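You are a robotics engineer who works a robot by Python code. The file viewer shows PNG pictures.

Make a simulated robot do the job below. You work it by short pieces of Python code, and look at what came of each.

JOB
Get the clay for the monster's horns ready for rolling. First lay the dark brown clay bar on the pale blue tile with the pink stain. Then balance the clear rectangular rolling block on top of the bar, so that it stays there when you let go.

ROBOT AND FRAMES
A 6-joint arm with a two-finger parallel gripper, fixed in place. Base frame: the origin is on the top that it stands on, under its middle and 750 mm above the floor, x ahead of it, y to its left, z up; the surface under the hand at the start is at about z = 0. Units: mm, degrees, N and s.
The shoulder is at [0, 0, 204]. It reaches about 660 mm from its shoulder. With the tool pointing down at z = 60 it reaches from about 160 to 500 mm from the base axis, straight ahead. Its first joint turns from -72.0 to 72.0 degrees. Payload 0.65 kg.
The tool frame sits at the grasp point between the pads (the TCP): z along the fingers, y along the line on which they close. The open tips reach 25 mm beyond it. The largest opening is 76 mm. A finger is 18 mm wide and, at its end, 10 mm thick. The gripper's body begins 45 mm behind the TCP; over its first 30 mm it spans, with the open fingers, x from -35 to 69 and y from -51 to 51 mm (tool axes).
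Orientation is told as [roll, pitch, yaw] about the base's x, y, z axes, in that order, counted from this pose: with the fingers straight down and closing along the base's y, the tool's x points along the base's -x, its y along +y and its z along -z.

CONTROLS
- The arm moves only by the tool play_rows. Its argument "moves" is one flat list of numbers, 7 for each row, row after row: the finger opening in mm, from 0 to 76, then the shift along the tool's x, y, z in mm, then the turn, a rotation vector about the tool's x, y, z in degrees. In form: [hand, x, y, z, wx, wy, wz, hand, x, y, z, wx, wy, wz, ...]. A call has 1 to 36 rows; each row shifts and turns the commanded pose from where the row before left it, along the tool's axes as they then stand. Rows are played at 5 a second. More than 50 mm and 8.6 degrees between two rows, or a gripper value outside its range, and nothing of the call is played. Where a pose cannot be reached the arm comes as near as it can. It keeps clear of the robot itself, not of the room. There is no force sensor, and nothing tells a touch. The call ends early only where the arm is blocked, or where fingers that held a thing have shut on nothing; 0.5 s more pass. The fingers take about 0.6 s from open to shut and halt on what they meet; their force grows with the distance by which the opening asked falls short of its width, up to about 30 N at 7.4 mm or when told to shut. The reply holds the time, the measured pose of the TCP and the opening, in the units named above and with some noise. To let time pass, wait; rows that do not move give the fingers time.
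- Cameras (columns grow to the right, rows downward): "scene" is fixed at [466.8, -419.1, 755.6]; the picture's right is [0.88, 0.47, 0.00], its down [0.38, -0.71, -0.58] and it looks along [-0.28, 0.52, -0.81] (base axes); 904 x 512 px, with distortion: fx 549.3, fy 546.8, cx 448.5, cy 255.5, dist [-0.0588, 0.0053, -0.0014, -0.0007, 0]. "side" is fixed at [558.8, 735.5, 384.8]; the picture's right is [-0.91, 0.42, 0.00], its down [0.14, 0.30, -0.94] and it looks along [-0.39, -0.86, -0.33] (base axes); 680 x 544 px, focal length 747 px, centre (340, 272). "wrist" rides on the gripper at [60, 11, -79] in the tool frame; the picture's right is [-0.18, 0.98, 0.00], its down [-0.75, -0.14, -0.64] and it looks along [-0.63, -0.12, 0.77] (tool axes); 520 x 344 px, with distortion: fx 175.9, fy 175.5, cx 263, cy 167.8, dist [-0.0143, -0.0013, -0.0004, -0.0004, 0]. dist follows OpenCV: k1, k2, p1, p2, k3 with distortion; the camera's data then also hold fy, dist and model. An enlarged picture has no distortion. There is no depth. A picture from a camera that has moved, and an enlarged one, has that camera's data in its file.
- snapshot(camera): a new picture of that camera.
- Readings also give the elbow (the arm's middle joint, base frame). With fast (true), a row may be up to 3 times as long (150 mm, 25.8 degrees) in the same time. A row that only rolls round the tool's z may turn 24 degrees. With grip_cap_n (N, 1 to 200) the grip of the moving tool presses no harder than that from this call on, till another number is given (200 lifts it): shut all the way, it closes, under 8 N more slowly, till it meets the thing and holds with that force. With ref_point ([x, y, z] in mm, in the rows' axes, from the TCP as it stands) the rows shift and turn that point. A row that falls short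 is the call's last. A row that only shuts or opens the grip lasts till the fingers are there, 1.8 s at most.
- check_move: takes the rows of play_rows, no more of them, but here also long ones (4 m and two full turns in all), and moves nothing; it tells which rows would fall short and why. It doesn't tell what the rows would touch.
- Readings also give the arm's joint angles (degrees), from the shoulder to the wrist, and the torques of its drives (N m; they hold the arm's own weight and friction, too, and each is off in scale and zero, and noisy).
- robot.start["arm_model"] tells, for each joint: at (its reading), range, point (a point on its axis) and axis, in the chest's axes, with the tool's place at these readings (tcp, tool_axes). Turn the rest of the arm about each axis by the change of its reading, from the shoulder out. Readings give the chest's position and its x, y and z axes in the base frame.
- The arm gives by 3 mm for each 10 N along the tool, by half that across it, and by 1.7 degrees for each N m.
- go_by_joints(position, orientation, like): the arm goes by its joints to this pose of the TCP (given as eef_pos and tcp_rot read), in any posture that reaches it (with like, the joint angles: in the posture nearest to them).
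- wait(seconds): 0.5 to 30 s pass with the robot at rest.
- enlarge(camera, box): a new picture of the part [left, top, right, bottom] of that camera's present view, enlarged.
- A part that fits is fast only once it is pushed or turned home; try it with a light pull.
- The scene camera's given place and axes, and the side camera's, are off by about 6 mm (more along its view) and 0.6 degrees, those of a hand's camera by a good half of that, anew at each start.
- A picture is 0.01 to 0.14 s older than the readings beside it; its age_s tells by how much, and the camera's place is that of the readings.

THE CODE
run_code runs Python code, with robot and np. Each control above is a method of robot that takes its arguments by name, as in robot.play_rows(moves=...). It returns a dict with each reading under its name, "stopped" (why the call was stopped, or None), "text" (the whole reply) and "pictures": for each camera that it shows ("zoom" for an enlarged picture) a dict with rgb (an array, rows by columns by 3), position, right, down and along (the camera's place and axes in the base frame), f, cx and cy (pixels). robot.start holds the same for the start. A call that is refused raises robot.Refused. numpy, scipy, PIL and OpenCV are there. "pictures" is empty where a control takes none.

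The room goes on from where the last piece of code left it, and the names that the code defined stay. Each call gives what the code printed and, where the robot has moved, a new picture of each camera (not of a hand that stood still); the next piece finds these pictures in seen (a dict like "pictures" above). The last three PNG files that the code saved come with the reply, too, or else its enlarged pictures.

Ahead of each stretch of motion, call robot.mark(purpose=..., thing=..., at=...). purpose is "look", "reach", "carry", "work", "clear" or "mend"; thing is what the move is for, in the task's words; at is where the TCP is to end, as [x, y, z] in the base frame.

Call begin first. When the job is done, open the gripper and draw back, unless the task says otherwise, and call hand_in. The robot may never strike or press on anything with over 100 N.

Request:
begin()

```text
The code runs in /workdir/runs/start0.
clock: 0.0
eef_pos: [222.7, 67.7, 278.7]
tcp_rot: [0.0, 0.0, -0.1]
finger_gap: 76.2
joint angles: [-16.8, -17.5, 0.0, 75.5, 0.0, 90.0, 16.8]
joint torques: [0.04, -2.19, -0.23, -3.11, -0.02, 0.13, 0.01]
elbow: [-55.0, -15.8, 394.0]
chest position: [-0.4, -0.4, 203.2]
chest axes: [[1.0, -0.0002, 0.0], [0.0002, 1.0, 0.0], [0.0, 0.0, 1.0]]
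at 0 s; pictures: scene, wrist, side
```

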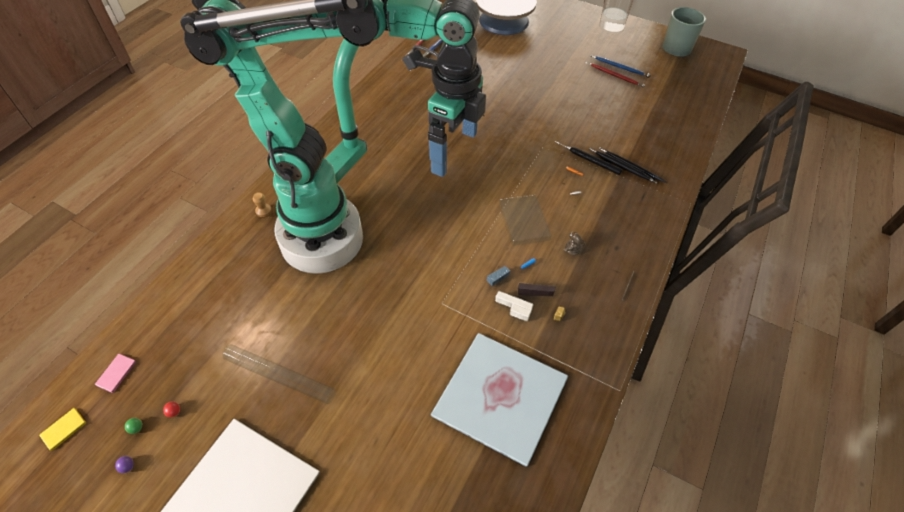

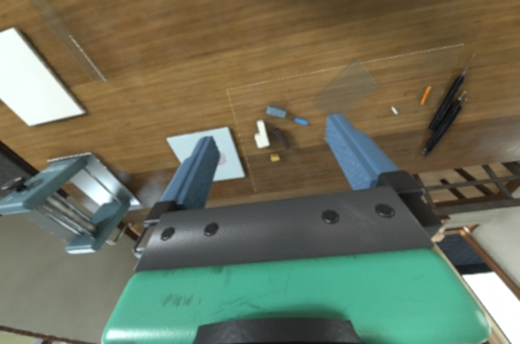

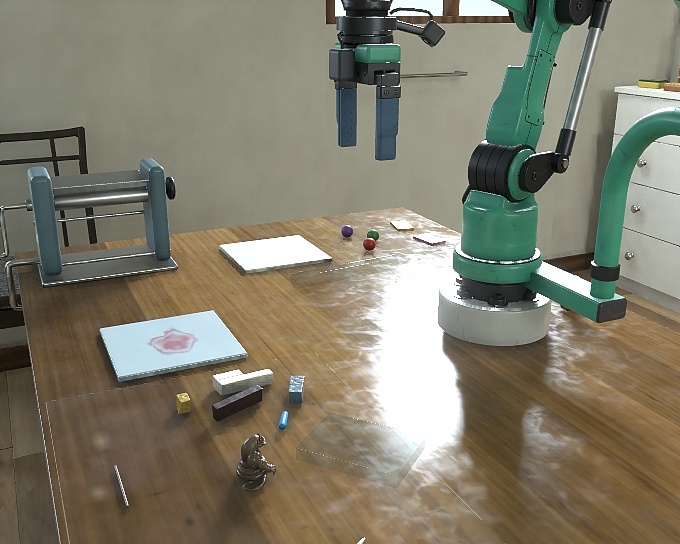

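```python
from PIL import Image
import cv2
print(robot.start.keys())
print(robot.start['arm_model'])
for c,p in robot.start['pictures'].items():
    print(c,{k:v for k,v in p.items() if k!='rgb'})
def zoom(cam,box,name):
    r=robot.enlarge(camera=cam,box=box)
    p=r['pictures']['zoom']
    Image.fromarray(p['rgb']).save(name+'.png')
    print(name,p['rgb'].shape,{k:v for k,v in p.items() if k!='rgb'})
    return p
z1=zoom('scene',[460,180,620,340],'z1')
z2=zoom('side',[160,350,440,510],'z2')
z3=zoom('scene',[200,320,360,420],'z3')
```

```text
dict_keys(['stopped', 'text', 'clock', 'eef_pos', 'tcp_rot', 'finger_gap', 'joint angles', 'joint torques', 'elbow', 'chest position', 'chest axes', 'pictures', 'arm_model'])
{'at': [-16.83, -17.52, 0.0, 75.53, -0.02, 89.97, 16.85], 'range': [[-69.0, 69.0], [-52.0, 84.0], [0.0, 0.0], [28.0, 167.0], [-164.0, 164.0], [-115.0, 115.0], [-172.0, 172.0]], 'point': [[0.0, 0.0, -104.0], [0.0, 0.0, 0.0], [-17.3, -5.2, 57.2], [-57.6, -17.4, 190.7], [127.7, 38.6, 240.7], [223.5, 67.6, 240.7], [223.5, 67.6, 181.7]], 'axis': [[0.0, 0.0, -1.0], [0.0, 0.0, 0.0], [0.0, 0.0, 0.0], [0.0, 0.0, 0.0], [0.9572, 0.2895, 0.0], [-0.2895, 0.9572, -0.0003], [0.0005, -0.0002, -1.0]], 'slides': [False, False, False, False, False, False, False], 'tcp': [223.5, 67.5, 74.7], 'tool_axes': [[-1.0, 0.0003, -0.0005], [0.0003, 1.0, -0.0002], [0.0005, -0.0002, -1.0]]}
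scene {'position': array([ 466.8, -419.1,  755.6]), 'right': array([0.8811, 0.4729, 0.    ]), 'down': array([ 0.3837, -0.7149, -0.5845]), 'along': array([-0.2764,  0.515 , -0.8114]), 'f': 549.3, 'cx': 448.5, 'cy': 255.5, 'fy': 546.8, 'dist': array([-0.0588,  0.0053, -0.0014, -0.0007,  0.    ]), 'model': 'radial', 'age_s': 0.044}
wrist {'position': array([162.6,  77.8, 358.2]), 'right': array([ 1.847e-01,  9.828e-01, -6.000e-04]), 'down': array([ 0.753 , -0.1412,  0.6427]), 'along': array([ 0.6316, -0.1191, -0.7661]), 'f': 175.9, 'cx': 263.0, 'cy': 167.8, 'fy': 175.5, 'dist': array([-0.0143, -0.0013, -0.0004, -0.0004,  0.    ]), 'model': 'radial', 'age_s': 0.028}
side {'position': array([558.8, 735.5, 384.8]), 'right': array([-0.9092,  0.4164,  0.    ]), 'down': array([ 0.1387,  0.303 , -0.9428]), 'along': array([-0.3926, -0.8572, -0.3332]), 'f': 747.3, 'cx': 340.0, 'cy': 272.0, 'age_s': 0.052}
z1 (513, 904, 3) {'position': array([ 466.8, -419.1,  755.6]), 'right': array([0.8811, 0.4729, 0.    ]), 'down': array([ 0.3837, -0.7149, -0.5845]), 'along': array([-0.2764,  0.515 , -0.8114]), 'f': 1739.6, 'cx': 159.8, 'cy': 241.4, 'age_s': 0.044}
z2 (544, 680, 3) {'position': array([558.8, 735.5, 384.8]), 'right': array([-0.9092,  0.4164,  0.    ]), 'down': array([ 0.1387,  0.303 , -0.9428]), 'along': array([-0.3926, -0.8572, -0.3332]), 'f': 1814.9, 'cx': 437.1, 'cy': -111.7, 'age_s': 0.052}
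z3 (513, 904, 3) {'position': array([ 466.8, -419.1,  755.6]), 'right': array([0.8811, 0.4729, 0.    ]), 'down': array([ 0.3837, -0.7149, -0.5845]), 'along': array([-0.2764,  0.515 , -0.8114]), 'f': 2721.5, 'cx': 1298.0, 'cy': -322.0, 'age_s': 0.044}
at 0 s; pictures: z1.png, z2.png, z3.png
```

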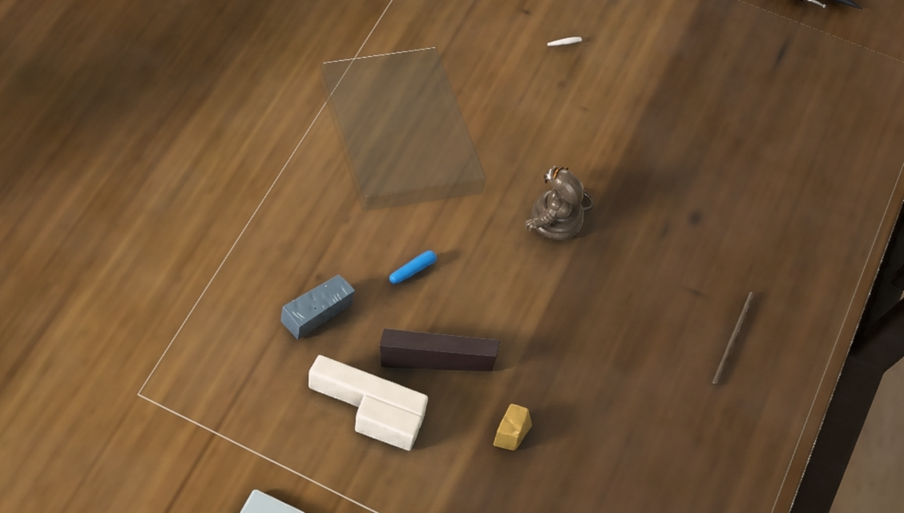

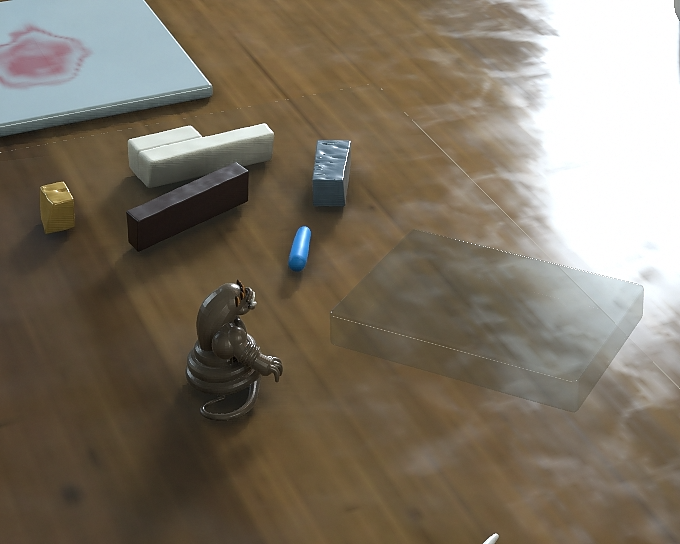

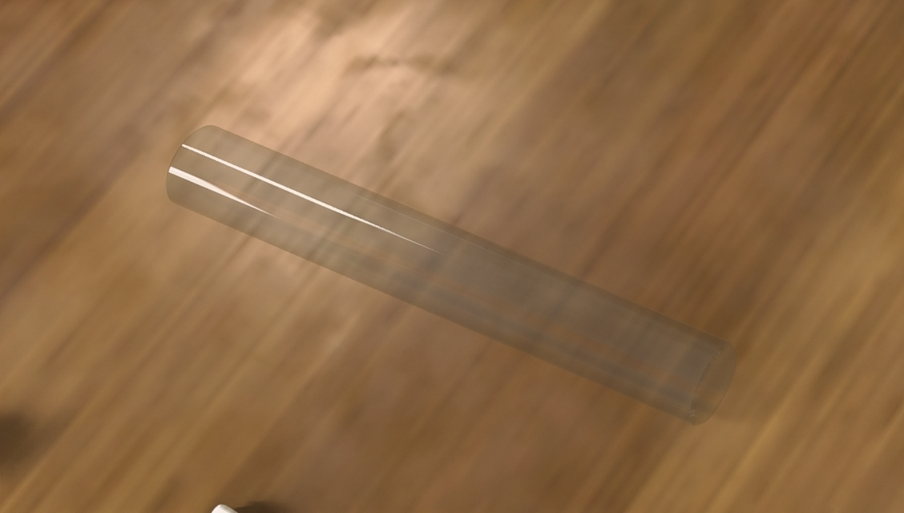

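```python
b1=zoom('scene',[485,265,575,325],'b1')
b2=zoom('side',[195,355,295,435],'b2')
b3=zoom('wrist',[240,90,330,170],'b3')
```

```text
b1 (513, 904, 3) {'position': array([ 466.8, -419.1,  755.6]), 'right': array([0.8811, 0.4729, 0.    ]), 'down': array([ 0.3837, -0.7149, -0.5845]), 'along': array([-0.2764,  0.515 , -0.8114]), 'f': 4644.0, 'cx': -239.6, 'cy': -80.9, 'age_s': 0.044}
b2 (544, 680, 3) {'position': array([558.8, 735.5, 384.8]), 'right': array([-0.9092,  0.4164,  0.    ]), 'down': array([ 0.1387,  0.303 , -0.9428]), 'along': array([-0.3926, -0.8572, -0.3332]), 'f': 5081.7, 'cx': 986.0, 'cy': -564.4, 'age_s': 0.052}
b3 (347, 520, 3) {'position': array([162.6,  77.8, 358.2]), 'right': array([ 1.847e-01,  9.828e-01, -6.000e-04]), 'down': array([ 0.753 , -0.1412,  0.6427]), 'along': array([ 0.6316, -0.1191, -0.7661]), 'f': 757.2, 'cx': 164.6, 'cy': 337.0, 'age_s': 0.028}
at 0 s; pictures: b1.png, b2.png, b3.png
```

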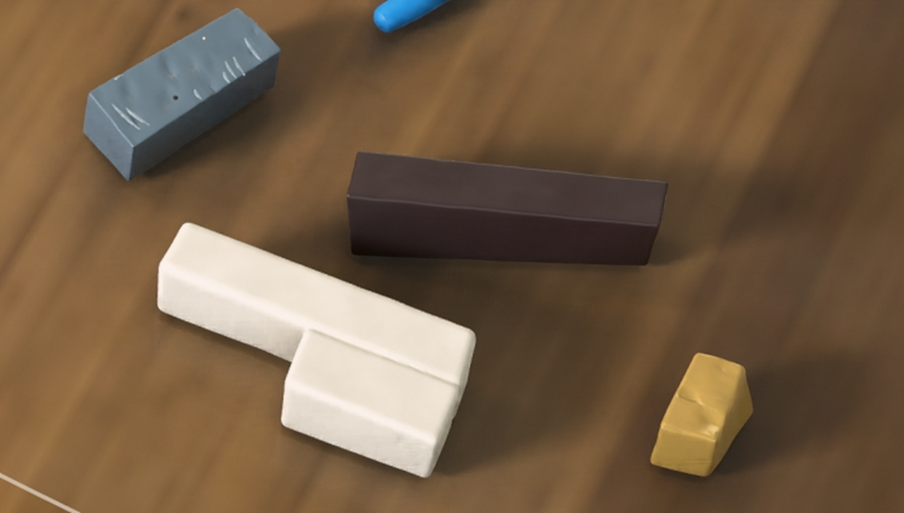

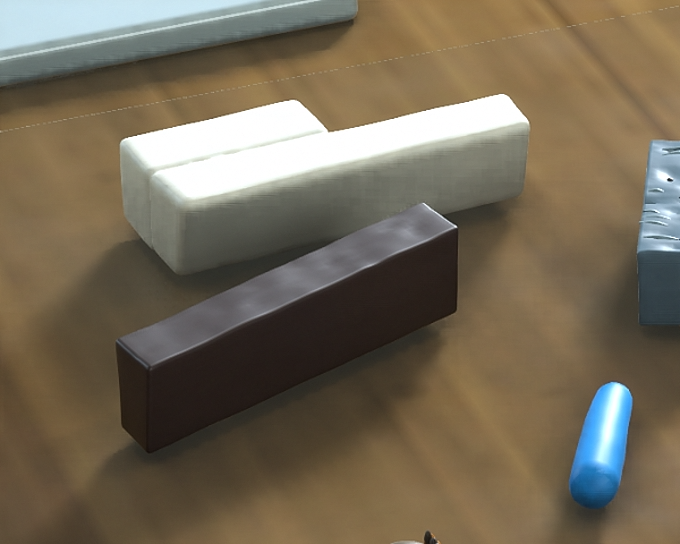

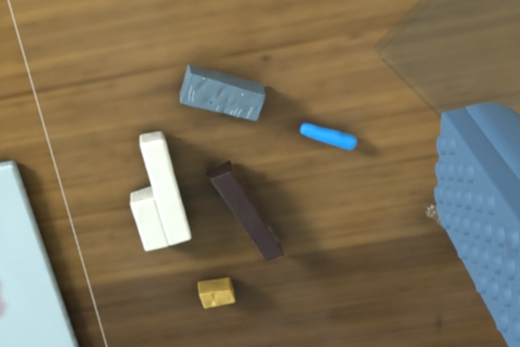

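```python
k1=zoom('scene',[480,185,570,255],'k1')
k2=zoom('side',[285,395,435,505],'k2')
k3=zoom('wrist',[300,50,400,125],'k3')
```

```text
k1 (513, 904, 3) {'position': array([ 466.8, -419.1,  755.6]), 'right': array([0.8811, 0.4729, 0.    ]), 'down': array([ 0.3837, -0.7149, -0.5845]), 'along': array([-0.2764,  0.515 , -0.8114]), 'f': 3987.9, 'cx': -105.3, 'cy': 515.9, 'age_s': 0.044}
k2 (544, 680, 3) {'position': array([558.8, 735.5, 384.8]), 'right': array([-0.9092,  0.4164,  0.    ]), 'down': array([ 0.1387,  0.303 , -0.9428]), 'along': array([-0.3926, -0.8572, -0.3332]), 'f': 3387.8, 'cx': 249.3, 'cy': -534.9, 'age_s': 0.052}
k3 (347, 520, 3) {'position': array([162.6,  77.8, 358.2]), 'right': array([ 1.847e-01,  9.828e-01, -6.000e-04]), 'down': array([ 0.753 , -0.1412,  0.6427]), 'along': array([ 0.6316, -0.1191, -0.7661]), 'f': 791.2, 'cx': -137.1, 'cy': 539.9, 'age_s': 0.028}
at 0 s; pictures: k1.png, k2.png, k3.png
```

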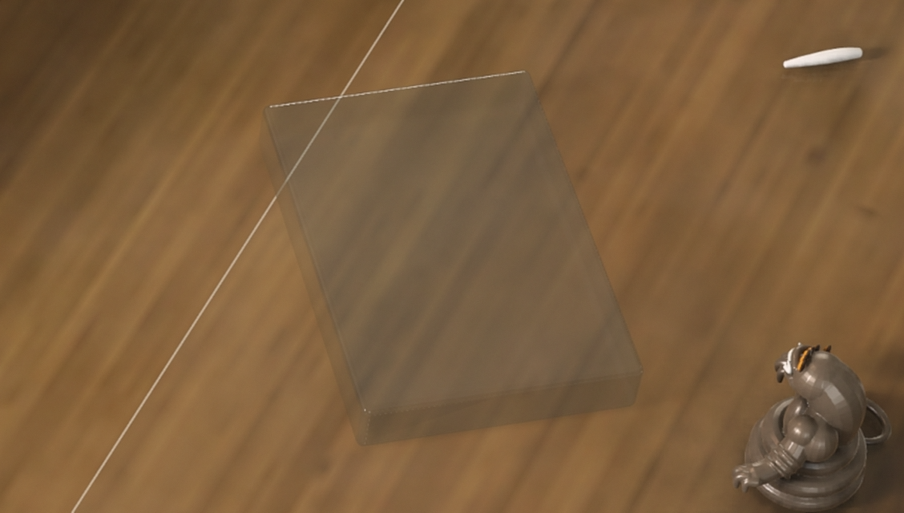

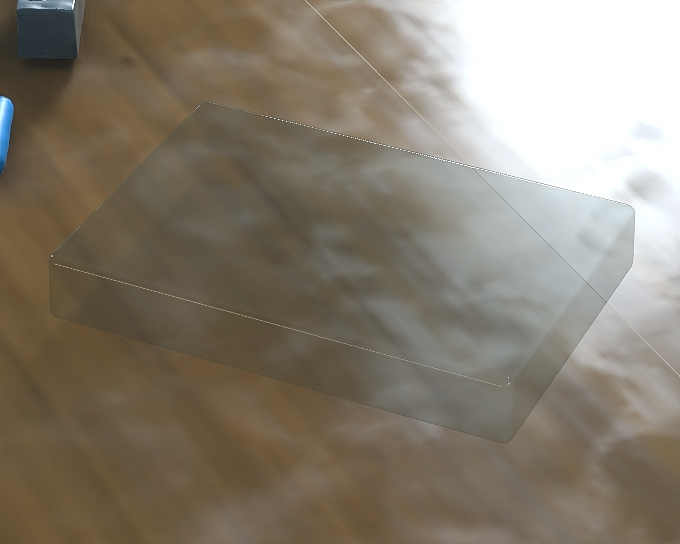

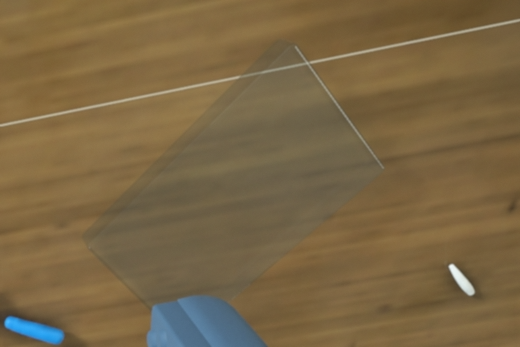

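```python
t1=zoom('scene',[420,325,580,475],'t1')
t2=zoom('side',[90,290,260,400],'t2')
```

```text
t1 (513, 904, 3) {'position': array([ 466.8, -419.1,  755.6]), 'right': array([0.8811, 0.4729, 0.    ]), 'down': array([ 0.3837, -0.7149, -0.5845]), 'along': array([-0.2764,  0.515 , -0.8114]), 'f': 1830.1, 'cx': 277.4, 'cy': -233.2, 'age_s': 0.044}
t2 (544, 680, 3) {'position': array([558.8, 735.5, 384.8]), 'right': array([-0.9092,  0.4164,  0.    ]), 'down': array([ 0.1387,  0.303 , -0.9428]), 'along': array([-0.3926, -0.8572, -0.3332]), 'f': 2989.3, 'cx': 1000.0, 'cy': -20.0, 'age_s': 0.052}
at 0 s; pictures: t1.png, t2.png
```

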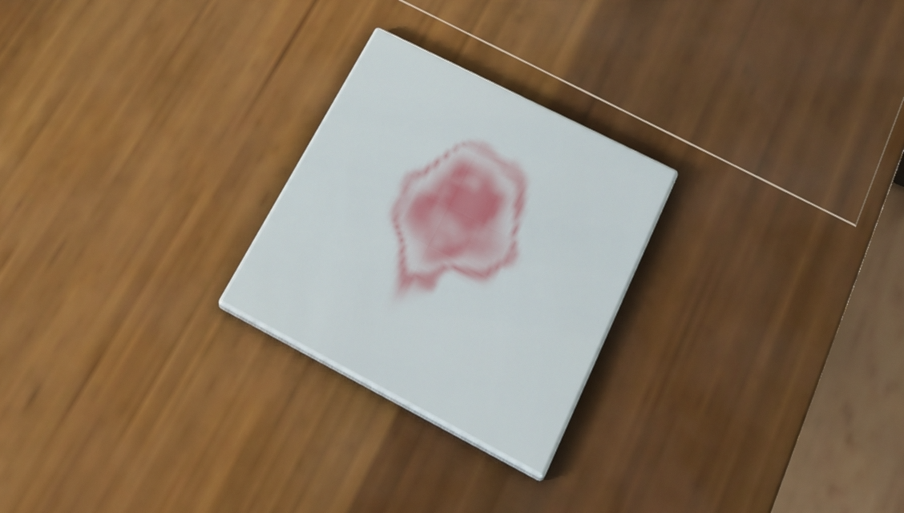

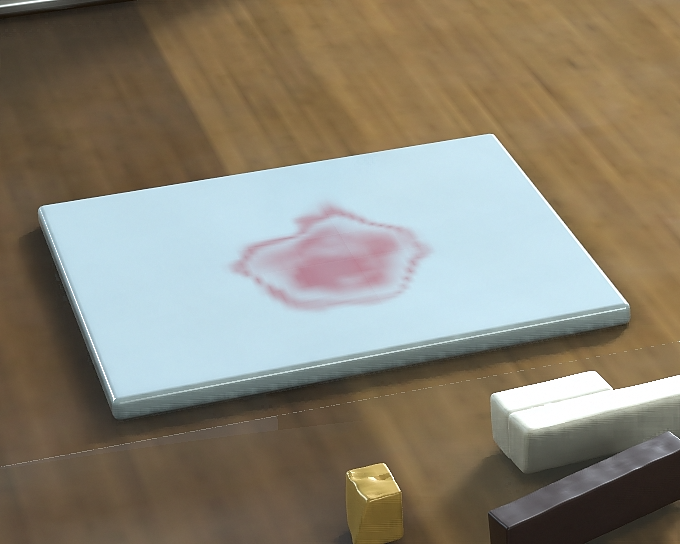

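```python
g1=zoom('scene',[410,100,500,190],'g1')
g2=zoom('side',[310,70,430,170],'g2')
print(robot.start['eef_pos'],robot.start['tcp_rot'])
```

```text
g1 (513, 904, 3) {'position': array([ 466.8, -419.1,  755.6]), 'right': array([0.8811, 0.4729, 0.    ]), 'down': array([ 0.3837, -0.7149, -0.5845]), 'along': array([-0.2764,  0.515 , -0.8114]), 'f': 3094.5, 'cx': 414.8, 'cy': 883.7, 'age_s': 0.044}
g2 (544, 680, 3) {'position': array([558.8, 735.5, 384.8]), 'right': array([-0.9092,  0.4164,  0.    ]), 'down': array([ 0.1387,  0.303 , -0.9428]), 'along': array([-0.3926, -0.8572, -0.3332]), 'f': 4065.4, 'cx': 176.8, 'cy': 1098.9, 'age_s': 0.052}
[222.7, 67.7, 278.7] [0.0, 0.0, -0.1]
at 0 s; pictures: g1.png, g2.png
```

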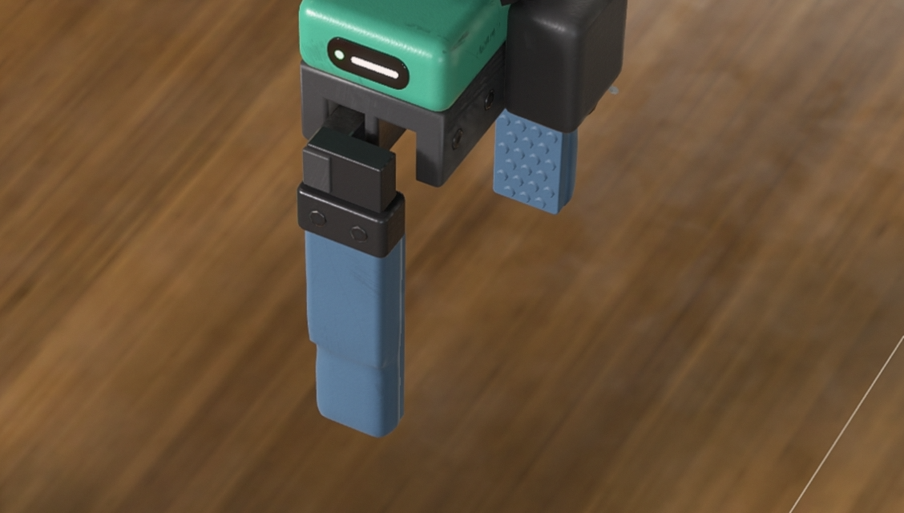

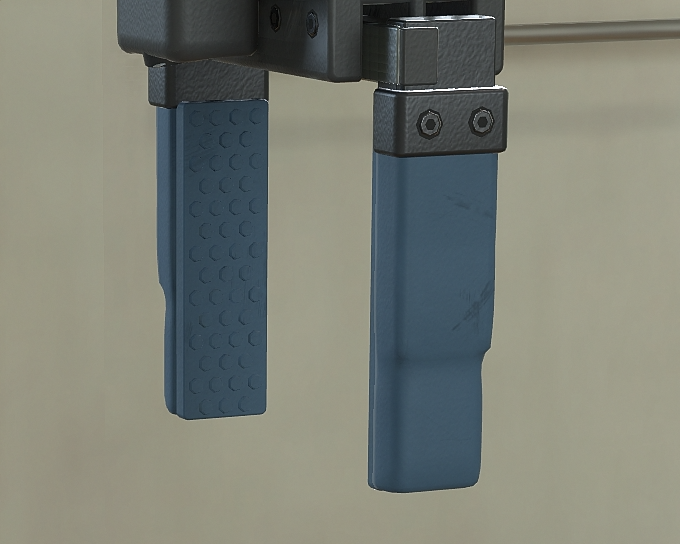

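```python
from scipy.spatial.transform import Rotation as Rot
from scipy.optimize import least_squares
def camR(p):
    R=np.array([p['right'],p['down'],p['along']],float)
    u,s,vt=np.linalg.svd(R); return u@vt
def proj(p,X,d=np.zeros(6)):
    R=camR(p); q=R@(np.array(X,float)-p['position'])-d[:3]
    q=Rot.from_rotvec(np.radians(d[3:])).apply(q)
    return np.array([p['cx']+p['f']*q[0]/q[2],p['cy']+p['f']*q[1]/q[2]])
def ray(p,uv,d=np.zeros(6)):
    R=camR(p); v=np.array([(uv[0]-p['cx'])/p['f'],(uv[1]-p['cy'])/p['f'],1])
    v=Rot.from_rotvec(np.radians(d[3:])).inv().apply(v)
    return p['position']+R.T@d[:3], R.T@v/np.linalg.norm(v)
def onz(p,uv,z,d=np.zeros(6)):
    o,v=ray(p,uv,d); return o+v*(z-o[2])/v[2]
def tri(obs,D=None):
    A=np.zeros((3,3));b=np.zeros(3)
    for c,p,uv in obs:
        o,v=ray(p,uv,np.zeros(6) if D is None else D[c]);M=np.eye(3)-np.outer(v,v);A+=M;b+=M@o
    return np.linalg.solve(A,b)
obs={
'bar_FL':[(0,b1,(358,152)),(1,b2,(458,225)),(2,b3,(231,170))],
'bar_FR':[(0,b1,(669,182)),(1,b2,(150,367)),(2,b3,(284,256))],
'bar_NR':[(0,b1,(659,226)),(1,b2,(116,341)),(2,b3,(265,261))],
'bar_NL':[(0,b1,(347,196)),(1,b2,(423,203)),(2,b3,(209,179))],
'bar_NRb':[(0,b1,(647,265)),(1,b2,(122,425))],
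'A':[(0,k1,(265,107)),(1,k2,(635,206)),(2,k3,(294,44))],
'B':[(0,k1,(527,70)),(1,k2,(510,387)),(2,k3,(384,168))],
'C':[(0,k1,(643,370)),(1,k2,(50,260))],
'D':[(0,k1,(366,413)),(1,k2,(205,101)),(2,k3,(87,247))],
'Cb':[(0,k1,(636,404)),(1,k2,(50,315))],
'T1':[(0,t1,(377,28)),(1,t2,(630,305))],
'T2':[(0,t1,(678,172)),(1,t2,(113,402))],
'T3':[(0,t1,(543,475)),(1,t2,(38,207))],
'T4':[(0,t1,(218,302)),(1,t2,(494,134))],
}
tcp=np.array([222.9,67.4,278.3])
known=[(0,g1,(494,192),tcp+[-9,38,-25]),(0,g1,(558,214),tcp+[9,38,-25]),(1,g2,(184,420),tcp+[9,-38,-25]),(1,g2,(267,414),tcp+[-9,-38,-25])]
for c,p,uv,X in known: print(uv,proj(p,X))
for k,o in obs.items(): print(k,tri(o).round(1))
def BA(obs,known,ncam=3,verbose=True,extra=None):
    names=list(obs)
    x0=np.concatenate([np.zeros(6*ncam)]+[tri(obs[k]) for k in names])
    def res(x):
        D=x[:6*ncam].reshape(ncam,6);P=x[6*ncam:].reshape(-1,3);r=[]
        for i in range(ncam):
            s=1 if i<2 else .55
            r+=list(D[i]/(s*np.array([3.5,3.5,6,.35,.35,.35])))
        for k,X in zip(names,P):
            for c,p,uv in obs[k]: r+=list((proj(p,X,D[c])-uv)/2.0)
        for c,p,uv,X in known: r+=list((proj(p,X,D[c])-uv)/5.0)
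        if extra: r+=list(extra(dict(zip(names,P))))
        return np.array(r)
    s=least_squares(res,x0)
    D=s.x[:6*ncam].reshape(ncam,6);P=dict(zip(names,s.x[6*ncam:].reshape(-1,3)))
    cov=np.linalg.inv(s.jac.T@s.jac);sd=np.sqrt(np.diag(cov))[6*ncam:].reshape(-1,3)
    if verbose:
        print('cost',s.cost);print(D.round(2))
        for k,e in zip(names,sd): print(k,P[k].round(1),e.round(1),[tuple((proj(p,P[k],D[c])-uv).round(0)) for c,p,uv in obs[k]])
    return D,P
np.set_printoptions(suppress=True,legacy='1.25')
D,P=BA(obs,known)
```

```text
(494, 192) [519.12507805 145.14148023]
(558, 214) [585.91322725 168.97429781]
(184, 420) [193.51397156 391.39209265]
(267, 414) [278.170197   384.82527358]
bar_FL [342.7  69.6   8.7]
bar_FR [397.9  91.6   9.5]
bar_NR [400.   81.4   9. ]
bar_NL [345.2  58.9   8.5]
bar_NRb [396.9  74.   -8.5]
A [235.9 219.6   9.3]
B [288.5 262.7   8.8]
C [348.2 179.6   4.6]
D [298.5 143.6   8.6]
Cb [348.5 179.5  -8.4]
T1 [320.7 -47.   -4.2]
T2 [470.3 -47.5  -4.5]
T3 [ 469.8 -194.6   -4.1]
T4 [ 320.1 -194.9   -4.2]
cost 8.061272416771423
[[ 3.46 -3.77 -1.01 -0.52 -0.32  0.44]
 [-0.46 -1.55 -0.72 -0.25 -0.16 -0.09]
 [-2.44 -0.13 -2.17 -0.05  0.15 -0.02]]
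bar_FL [342.3  73.   17.7] [1.2 1.4 1.6] [(0.0, -1.0), (0.0, 0.0), (-2.0, 1.0)]
bar_FR [397.   95.2  17.7] [1.3 1.5 1.6] [(-0.0, -1.0), (-1.0, 0.0), (-1.0, -1.0)]
bar_NR [399.2  85.1  17.4] [1.3 1.5 1.7] [(0.0, 0.0), (0.0, -0.0), (-0.0, -0.0)]
bar_NL [344.5  63.   17.2] [1.2 1.4 1.6] [(0.0, 0.0), (0.0, -0.0), (1.0, -1.0)]
bar_NRb [399.1  85.2   3.4] [1.4 1.5 1.7] [(0.0, 0.0), (0.0, -0.0)]
A [236.5 222.6  17.5] [1.1 1.5 1.7] [(-0.0, -1.0), (-1.0, 0.0), (0.0, -1.0)]
B [289.1 266.   16.7] [1.2 1.7 1.7] [(0.0, 1.0), (1.0, -0.0), (1.0, 1.0)]
C [351.2 190.3  16.9] [1.2 1.6 1.7] [(0.0, 0.0), (0.0, -0.0)]
D [298.4 146.9  17.1] [1.1 1.4 1.6] [(-1.0, -1.0), (-1.0, 0.0), (-0.0, -0.0)]
Cb [351.5 190.2   4.2] [1.3 1.6 1.7] [(0.0, 0.0), (0.0, -0.0)]
T1 [323.4 -35.8   6.8] [1.3 1.7 1.8] [(-0.0, -0.0), (-0.0, 0.0)]
T2 [471.6 -36.1   7. ] [1.7 1.9 1.9] [(0.0, 0.0), (0.0, -0.0)]
T3 [ 471.  -182.9    7.1] [1.8 2.3 2.2] [(1.0, 0.0), (1.0, -0.0)]
T4 [ 322.8 -183.4    6.5] [1.5 2.2 2.1] [(0.0, 0.0), (0.0, -0.0)]
at 0 s; pictures: none, as the robot has not moved
```

```python
bar=np.mean([P[k] for k in ['bar_FL','bar_FR','bar_NR','bar_NL']],0)
u=(P['bar_FR']+P['bar_NR']-P['bar_FL']-P['bar_NL'])/2; byaw=np.degrees(np.arctan2(u[1],u[0])); print(bar,byaw,np.linalg.norm(u))
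Rb=Rot.from_euler('z',byaw,degrees=True)
for n,p,uv,z in [('white1',b1,(187,222),17),('white2',b1,(477,331),17),('yellow',b1,(697,352),16),('yellow2',b1,(745,365),16),('grey',b1,(281,50),17),('grey2',b1,(133,147),17),('blue',b1,(385,20),7),('monster',k1,(805,465),6),('monster hand',k1,(738,478),25),('glass',z1,(138,394),4),('glass2',t1,(856,225),4)]:
    X=onz(p,uv,z,D[0]);print(n,X.round(1),Rb.inv().apply(X-bar).round(1))
print('glass corner',tri([(0,z1,(138,394)),(1,z2,(384,88))],D))
rs=[robot.snapshot(camera='wrist') for i in range(6)]
print(rs[0].keys())
print([ (r.get('eef_pos'),r.get('tcp_rot')) for r in rs])
R0=np.diag([-1.,1,-1])
def toolR(rpy): return Rot.from_euler('xyz',rpy,degrees=True).as_matrix()@R0
def rows_for(p0,y0,pts):
    rows=[];p=np.array(p0,float);y=y0
    for (q,yy,g) in pts:
        d=toolR([0,0,y]).T@(np.array(q)-p)
        rows+=[float(g),*map(float,d),0.,0.,float(-(yy-y))]
        p=np.array(q,float);y=yy
    return rows
print(robot.check_move(moves=rows_for(tcp,0,[([371,79,80],22,26),([371,79,31],22,26),([397,-110,80],-20,26),([397,-110,34],-20,26),([294,206,90],-50.7,76),([294,206,31],-50.7,76),([397,-110,48],-20,76)]))['text'])
```

```text
[370.75863369  79.06981034  17.49015871] 22.066228083136625 59.03195310344807
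white1 [320.3  43.2  17. ] [-60.3 -14.3  -0.5]
white2 [378.   47.4  17. ] [ -5.2 -32.   -0.5]
yellow [415.6  63.5  16. ] [ 35.7 -31.3  -1.5]
yellow2 [424.5  65.2  16. ] [ 44.6 -33.   -1.5]
grey [319.4  87.8  17. ] [-44.3  27.4  -0.5]
grey2 [303.9  53.6  17. ] [-71.5   1.5  -0.5]
blue [332.4 111.1   7. ] [-23.5  44.1 -10.5]
monster [393.9 191.    6. ] [ 63.5  95.1 -11.5]
monster hand [383.6 164.7  25. ] [44.  74.6  7.5]
glass [247.1 -14.1   4. ] [-149.6  -39.9  -13.5]
glass2 [548.2 -20.7   4. ] [ 127.  -159.1  -13.5]
glass corner [244.60077037 -11.40856622  -0.24668994]
dict_keys(['stopped', 'text', 'taken', 'pictures'])
[(None, None), (None, None), (None, None), (None, None), (None, None), (None, None)]
every row is in reach
at 0 s; pictures: scene, wrist, side
```

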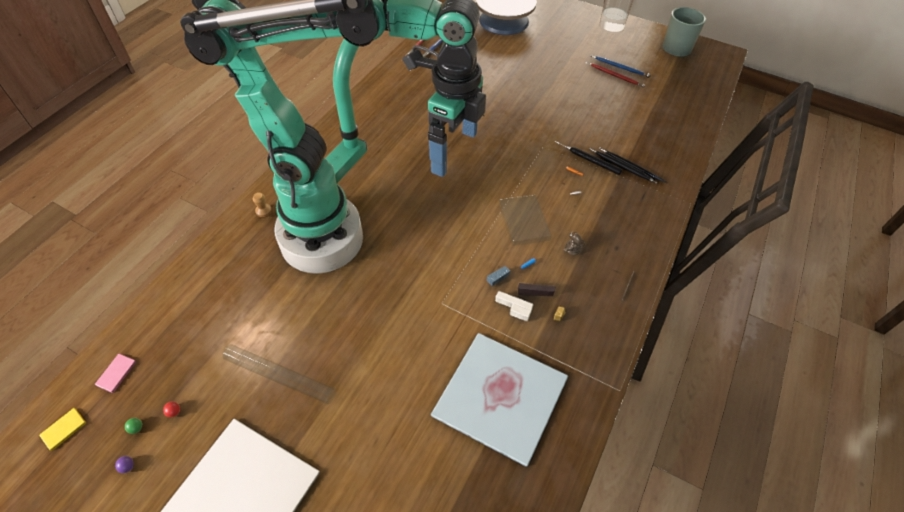

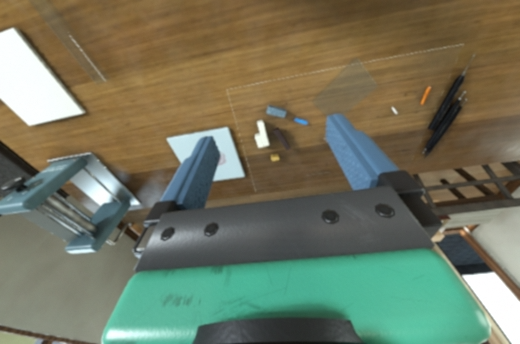

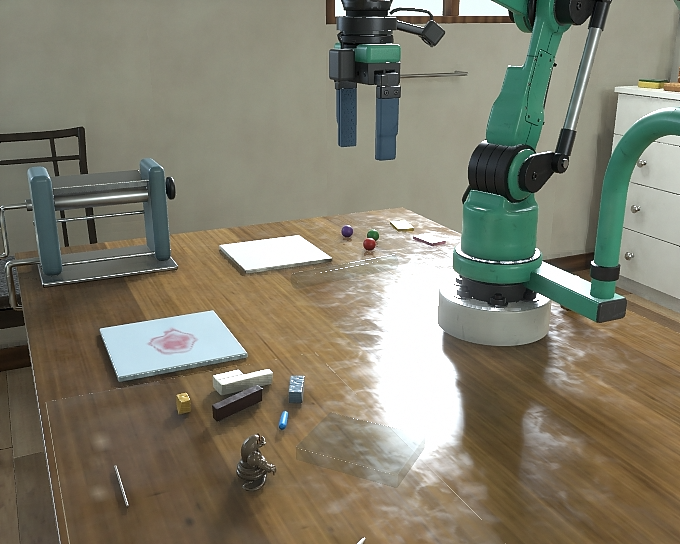

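```python
from math import comb
cmd={'p':tcp.copy(),'yaw':0.0,'g':76.0}
def ss(t): t=np.clip(t,0,1); return t*t*(3-2*t)
def plan(ctrl,yaw,g,n,yw=(0,1),gw=(0,1)):
    C=np.array([cmd['p']]+[np.array(c,float) for c in ctrl]);m=len(C)-1
    T=np.linspace(0,1,400);B=sum(comb(m,i)*((1-T)**(m-i)*T**i)[:,None]*C[i] for i in range(m+1))
    L=np.r_[0,np.cumsum(np.linalg.norm(np.diff(B,axis=0),axis=1))]
    pts=[]
    for i in range(1,n+1):
        s=ss(i/n);q=np.array([np.interp(s*L[-1],L,B[:,k]) for k in range(3)])
        a=ss((i/n-yw[0])/(yw[1]-yw[0]));b=np.clip((i/n-gw[0])/(gw[1]-gw[0]),0,1)
        pts.append((q,cmd['yaw']+a*(yaw-cmd['yaw']),cmd['g']+b*(g-cmd['g'])))
    return pts
def play(pts,**kw):
    r=robot.play_rows(moves=rows_for(cmd['p'],cmd['yaw'],pts),**kw)
    cmd.update(p=np.array(pts[-1][0],float),yaw=pts[-1][1],g=pts[-1][2])
    print(r['text']);print('cmd',cmd,'stopped',r['stopped']);return r
robot.mark(purpose='reach',thing='dark brown clay bar',at=[370.8,79.1,31])
r1=play(plan([[370.8,79.1,200],[370.8,79.1,62]],22.0,26,12,gw=(0.0,0.667)))
c1=zoom('scene',[485,235,595,325],'c1')
c2=zoom('side',[175,325,305,429],'c2')
c3=zoom('wrist',[180,70,330,190],'c3')
```

```text
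clock: 2.9
eef_pos: [370.8, 79.4, 61.4]
tcp_rot: [-0.1, -0.2, 22.0]
finger_gap: 26.0
joint angles: [-12.1, 39.5, 0.0, 130.7, -0.1, 89.8, -9.9]
joint torques: [-0.09, -7.45, -0.3, -2.77, -0.04, 0.13, 0.05]
elbow: [125.6, 27.2, 358.1]
joints allow a turn about the tool's z of: [180.0, -160.0]
chest position: [-0.4, -0.4, 203.2]
chest axes: [[1.0, 0.0, 0.0], [0.0, 1.0, 0.0], [0.0, 0.0, 1.0]]
cmd {'p': array([370.8,  79.1,  62. ]), 'yaw': 22.0, 'g': 26.0} stopped None
c1 (513, 904, 3) {'position': array([ 466.8, -419.1,  755.6]), 'right': array([0.8811, 0.4729, 0.    ]), 'down': array([ 0.3837, -0.7149, -0.5845]), 'along': array([-0.2764,  0.515 , -0.8114]), 'f': 3097.5, 'cx': -66.6, 'cy': 116.3, 'age_s': 0.038}
c2 (544, 680, 3) {'position': array([558.8, 735.5, 384.8]), 'right': array([-0.9092,  0.4164,  0.    ]), 'down': array([ 0.1387,  0.303 , -0.9428]), 'along': array([-0.3926, -0.8572, -0.3332]), 'f': 3909.0, 'cx': 863.1, 'cy': -277.2, 'age_s': 0.047}
c3 (347, 520, 3) {'position': array([310.5,  68.1, 141.6]), 'right': array([-0.1975,  0.9803, -0.0009]), 'down': array([0.7494, 0.1516, 0.6446]), 'along': array([ 0.632 ,  0.1266, -0.7646]), 'f': 503.5, 'cx': 282.9, 'cy': 282.5, 'age_s': 0.023}
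at 3 s; pictures: scene, wrist, side, c1.png, c2.png, c3.png
```

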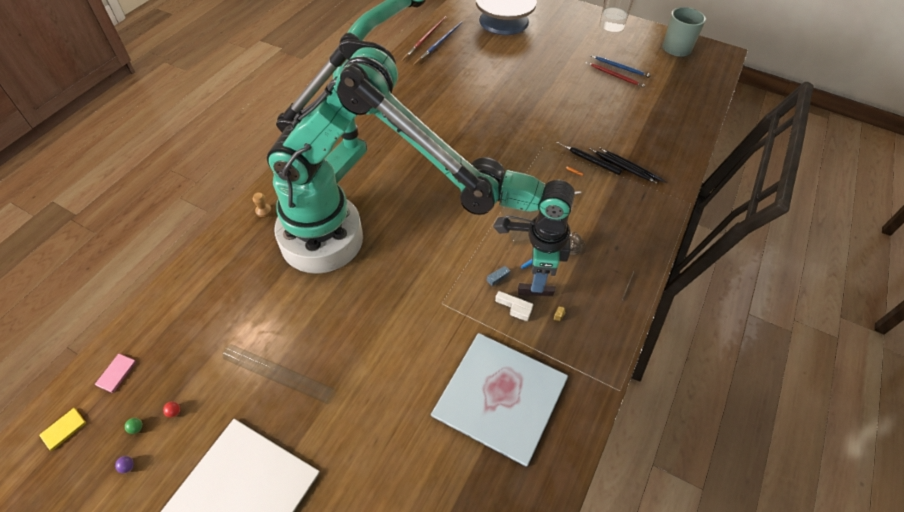

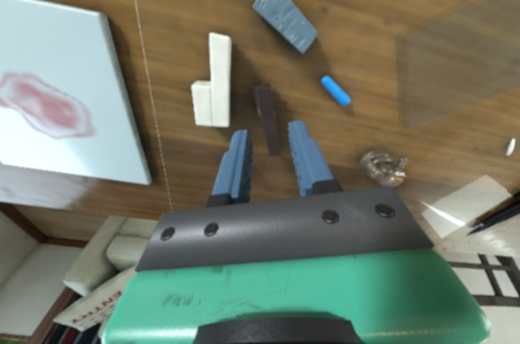

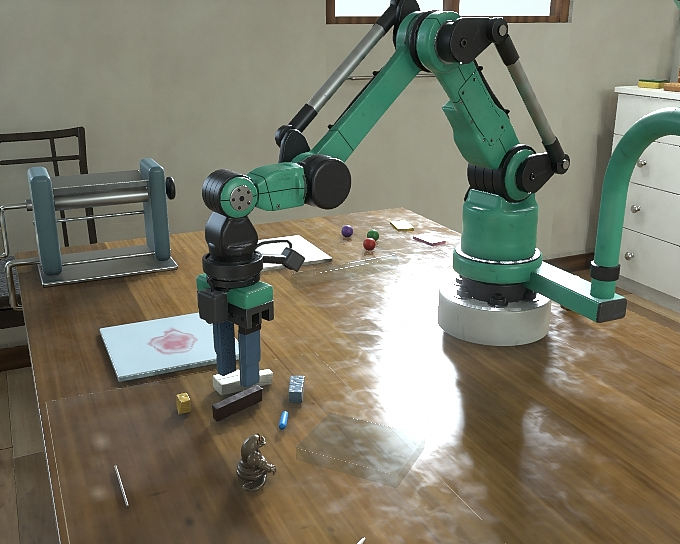

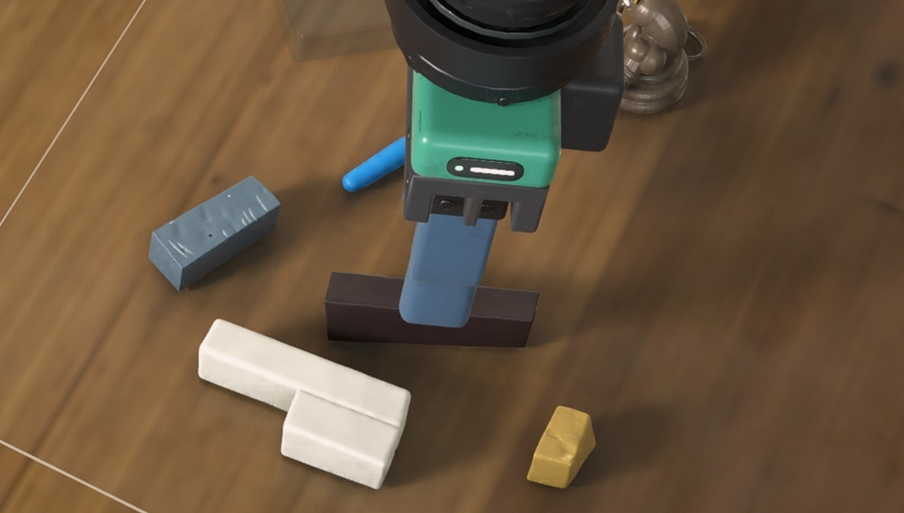

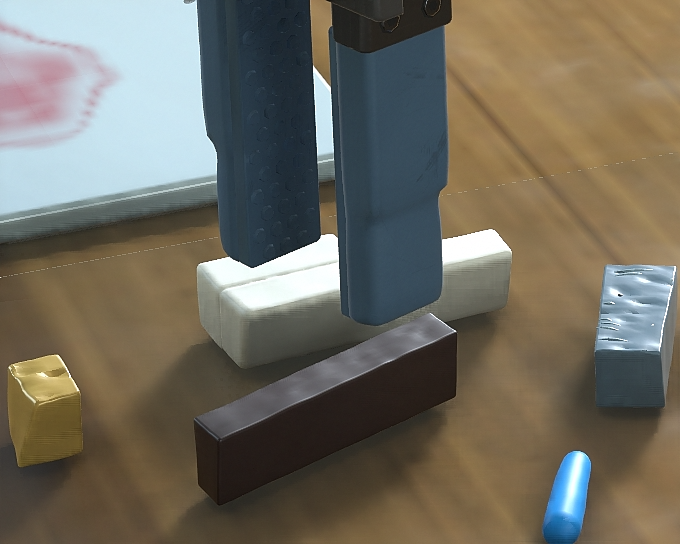

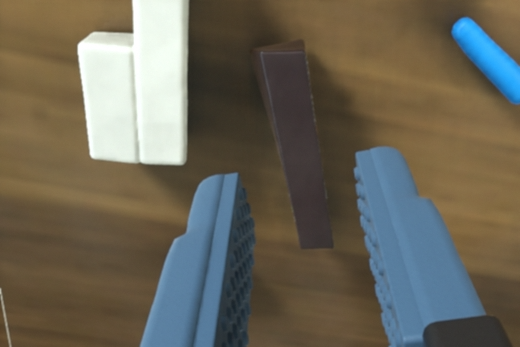

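```python
c4=zoom('wrist',[380,0,520,140],'c4')
c5=zoom('wrist',[60,0,200,200],'c5')
Rt=Rot.from_euler('xyz',[-0.05,-0.15,22],degrees=True);t=np.array([370.8,79.2,61.7])
kn2=[(1,c2,(250,268),t+Rt.apply([9,-13,-25])),(1,c2,(320,239),t+Rt.apply([-9,-13,-25])),(2,c3,(238,172),t+Rt.apply([-9,-13,-25])),(2,c3,(356,152),t+Rt.apply([-9,13,-25]))]
for c,p,uv,X in kn2: print(uv,proj(p,X,D[c]).round(0),proj(p,X).round(0))
for k,uv in dict(bar_NL=(260,53),bar_FL=(305,52),bar_FR=(333,248),bar_NR=(301,249)).items():
    print(k,uv,proj(c3,P[k],D[2]).round(0)); obs[k].append((2,c3,uv))
D,P=BA(obs,known+kn2)
for k in 'ABCD': print(k,proj(c4,P[k],D[2]))
for k in ['T1','T2']: print(k,proj(c5,P[k],D[2]))
```

```text
c4 (347, 520, 3) {'position': array([310.5,  68.1, 141.6]), 'right': array([-0.1975,  0.9803, -0.0009]), 'down': array([0.7494, 0.1516, 0.6446]), 'along': array([ 0.632 ,  0.1266, -0.7646]), 'f': 401.6, 'cx': -136.9, 'cy': 410.6, 'age_s': 0.023}
c5 (347, 520, 3) {'position': array([310.5,  68.1, 141.6]), 'right': array([-0.1975,  0.9803, -0.0009]), 'down': array([0.7494, 0.1516, 0.6446]), 'along': array([ 0.632 ,  0.1266, -0.7646]), 'f': 292.7, 'cx': 478.7, 'cy': 291.4, 'age_s': 0.023}
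(250, 268) [244. 280.] [252. 254.]
(320, 239) [317. 249.] [324. 223.]
(238, 172) [229. 174.] [216. 171.]
(356, 152) [340. 155.] [328. 151.]
bar_NL (260, 53) [245.  47.]
bar_FL (305, 52) [289.  47.]
bar_FR (333, 248) [323. 248.]
bar_NR (301, 249) [290. 248.]
cost 19.239063843294094
[[ 3.68 -3.31 -3.62 -0.51 -0.35  0.62]
 [ 0.61 -1.07 -5.81 -0.21 -0.08 -0.02]
 [-5.97 -0.03 -3.24 -0.04 -0.38 -0.15]]
bar_FL [343.1  74.3  16.3] [0.5 0.7 0.8] [(0.0, -1.0), (1.0, 1.0), (0.0, 1.0), (-2.0, -0.0)]
bar_FR [398.1  96.6  16.3] [0.6 0.7 0.8] [(-0.0, -0.0), (-0.0, -0.0), (1.0, -1.0), (-0.0, 1.0)]
bar_NR [400.3  86.6  16. ] [0.6 0.7 0.8] [(1.0, 0.0), (0.0, -0.0), (2.0, -1.0), (-1.0, -0.0)]
bar_NL [345.5  64.1  15.8] [0.5 0.7 0.8] [(0.0, 0.0), (-0.0, -0.0), (3.0, -1.0), (-1.0, -1.0)]
bar_NRb [400.3  86.6   2. ] [0.6 0.8 0.8] [(0.0, 0.0), (0.0, -0.0)]
A [236.3 224.2  16. ] [0.7 0.8 0.9] [(-1.0, -1.0), (-1.0, 0.0), (0.0, 0.0)]
B [289.2 268.1  15.3] [0.7 0.9 0.9] [(0.0, 1.0), (1.0, -0.0), (0.0, 1.0)]
C [351.9 192.2  15.5] [0.7 0.8 0.9] [(1.0, 0.0), (1.0, -0.0)]
D [298.9 148.1  15.6] [0.6 0.8 0.8] [(-1.0, -0.0), (-1.0, 0.0), (1.0, -0.0)]
Cb [352.2 192.1   2.8] [0.7 0.9 0.9] [(0.0, 0.0), (0.0, -0.0)]
T1 [324.3 -35.2   5.2] [0.8 1.2 1. ] [(-1.0, -0.0), (-0.0, 0.0)]
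T2 [473.3 -35.1   5.5] [0.9 1.3 1.1] [(0.0, 0.0), (0.0, -0.0)]
T3 [ 473.  -182.6    5.5] [1.  1.4 1.3] [(1.0, 0.0), (1.0, -0.0)]
T4 [ 324.1 -183.4    4.8] [1.  1.4 1.3] [(-0.0, -0.0), (-0.0, 0.0)]
A [ 809.6045519  -208.87591989]
B [592.7524987  171.13058551]
C [197.58557621 321.27799907]
D [198.43351278 106.82210058]
T1 [196.73191721  26.58070497]
T2 [287.1971508  319.94936028]
at 3 s; pictures: c4.png, c5.png
```

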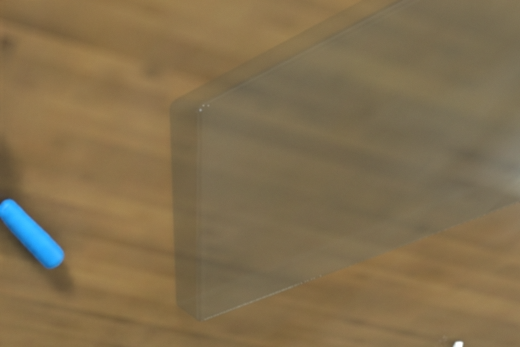

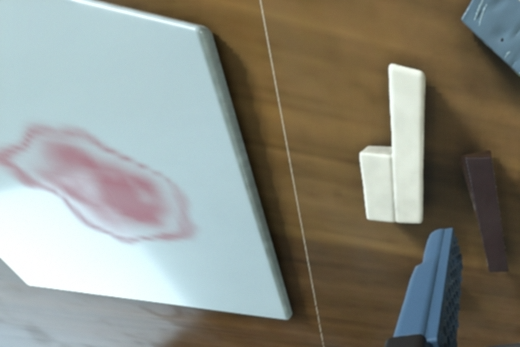

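```python
obs['D'].append((2,c4,(200,107)));obs['C'].append((2,c4,(200,321)))
obs['T1'].append((2,c5,(200,26)));obs['T2'].append((2,c5,(287,320)));obs['T3'].append((2,c5,(26,286)))
D,P=BA(obs,known+kn2)
bar=np.mean([P[k] for k in ['bar_FL','bar_FR','bar_NR','bar_NL']],0);print(bar)
assert np.linalg.norm(bar[:2]-[371.8,80.4])<1.5
G=[bar[0],bar[1],31.0]
robot.mark(purpose='reach',thing='dark brown clay bar',at=[float(v) for v in G])
pts=plan([[bar[0],bar[1],50],G],22.0,26,5)
pts+=[(np.array(G),22.0,0)]
r2=play(pts,grip_cap_n=10)
d1=zoom('scene',[485,235,595,325],'d1')
d2=zoom('side',[175,335,305,439],'d2')
d3=zoom('wrist',[180,80,350,210],'d3')
```

```text
cost 20.209769313930018
[[ 3.79 -3.08 -3.36 -0.54 -0.34  0.63]
 [ 0.67 -1.82 -5.58 -0.16 -0.08 -0.01]
 [-6.01 -0.02 -3.12 -0.05 -0.4  -0.13]]
bar_FL [343.1  74.4  16.3] [0.5 0.7 0.7] [(0.0, -1.0), (0.0, 1.0), (0.0, 1.0), (-2.0, -1.0)]
bar_FR [398.   96.7  16.4] [0.5 0.7 0.7] [(-0.0, 0.0), (-0.0, -0.0), (1.0, -1.0), (-0.0, 1.0)]
bar_NR [400.3  86.7  16.1] [0.6 0.7 0.7] [(1.0, 0.0), (0.0, -0.0), (2.0, -1.0), (-1.0, -0.0)]
bar_NL [345.4  64.2  15.9] [0.5 0.7 0.7] [(0.0, 0.0), (-0.0, -0.0), (3.0, -1.0), (-0.0, -1.0)]
bar_NRb [400.2  86.7   2. ] [0.6 0.8 0.8] [(0.0, 0.0), (0.0, -0.0)]
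A [236.3 224.2  16.1] [0.7 0.8 0.9] [(-1.0, -1.0), (-1.0, 0.0), (1.0, 0.0)]
B [289.1 268.1  15.5] [0.7 0.8 0.9] [(-0.0, 1.0), (1.0, -0.0), (1.0, 1.0)]
C [351.7 192.3  15.7] [0.6 0.8 0.8] [(1.0, -0.0), (1.0, -0.0), (-1.0, 0.0)]
D [298.8 148.3  15.8] [0.5 0.7 0.8] [(-1.0, -1.0), (-1.0, 0.0), (1.0, -0.0), (-0.0, -0.0)]
Cb [352.1 192.1   2.9] [0.6 0.8 0.9] [(0.0, 0.0), (0.0, -0.0)]
T1 [324.3 -34.6   5.1] [0.7 1.  1. ] [(-0.0, -1.0), (0.0, 1.0), (-1.0, 1.0)]
T2 [473.3 -34.9   5.5] [0.8 1.1 1. ] [(0.0, 0.0), (0.0, -0.0), (0.0, -0.0)]
T3 [ 473.  -182.3    5.3] [1.  1.3 1.1] [(0.0, 0.0), (1.0, -0.0), (0.0, 0.0)]
T4 [ 324.1 -183.2    4.6] [1.  1.3 1.2] [(-0.0, -0.0), (-0.0, 0.0)]
[371.70987645  80.48230401  16.16903195]
clock: 5.8
eef_pos: [373.5, 80.5, 31.1]
tcp_rot: [-0.2, -0.2, 22.0]
finger_gap: 10.8
joint angles: [-12.2, 45.9, 0.0, 137.0, -0.1, 89.8, -9.8]
joint torques: [0.13, -8.09, -0.26, -2.45, -0.04, 0.11, 0.0]
elbow: [138.4, 32.1, 343.5]
joints allow a turn about the tool's z of: [180.0, -160.0]
chest position: [-0.4, -0.4, 203.2]
chest axes: [[1.0, 0.0, 0.0], [0.0, 1.0, 0.0], [0.0, 0.0, 1.0]]
cmd {'p': array([371.70987645,  80.48230401,  31.        ]), 'yaw': 22.0, 'g': 0} stopped None
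d1 (513, 904, 3) {'position': array([ 466.8, -419.1,  755.6]), 'right': array([0.8811, 0.4729, 0.    ]), 'down': array([ 0.3837, -0.7149, -0.5845]), 'along': array([-0.2764,  0.515 , -0.8114]), 'f': 3097.5, 'cx': -66.6, 'cy': 116.3, 'age_s': 0.049}
d2 (544, 680, 3) {'position': array([558.8, 735.5, 384.8]), 'right': array([-0.9092,  0.4164,  0.    ]), 'down': array([ 0.1387,  0.303 , -0.9428]), 'along': array([-0.3926, -0.8572, -0.3332]), 'f': 3909.0, 'cx': 863.1, 'cy': -329.5, 'age_s': 0.024}
d3 (347, 520, 3) {'position': array([311.6,  69.1, 109.9]), 'right': array([-0.1978,  0.9803, -0.0026]), 'down': array([0.748 , 0.1525, 0.646 ]), 'along': array([ 0.6336,  0.1259, -0.7633]), 'f': 465.0, 'cx': 254.3, 'cy': 234.1, 'age_s': 0.033}
at 6 s; pictures: scene, wrist, side, d1.png, d2.png, d3.png
```

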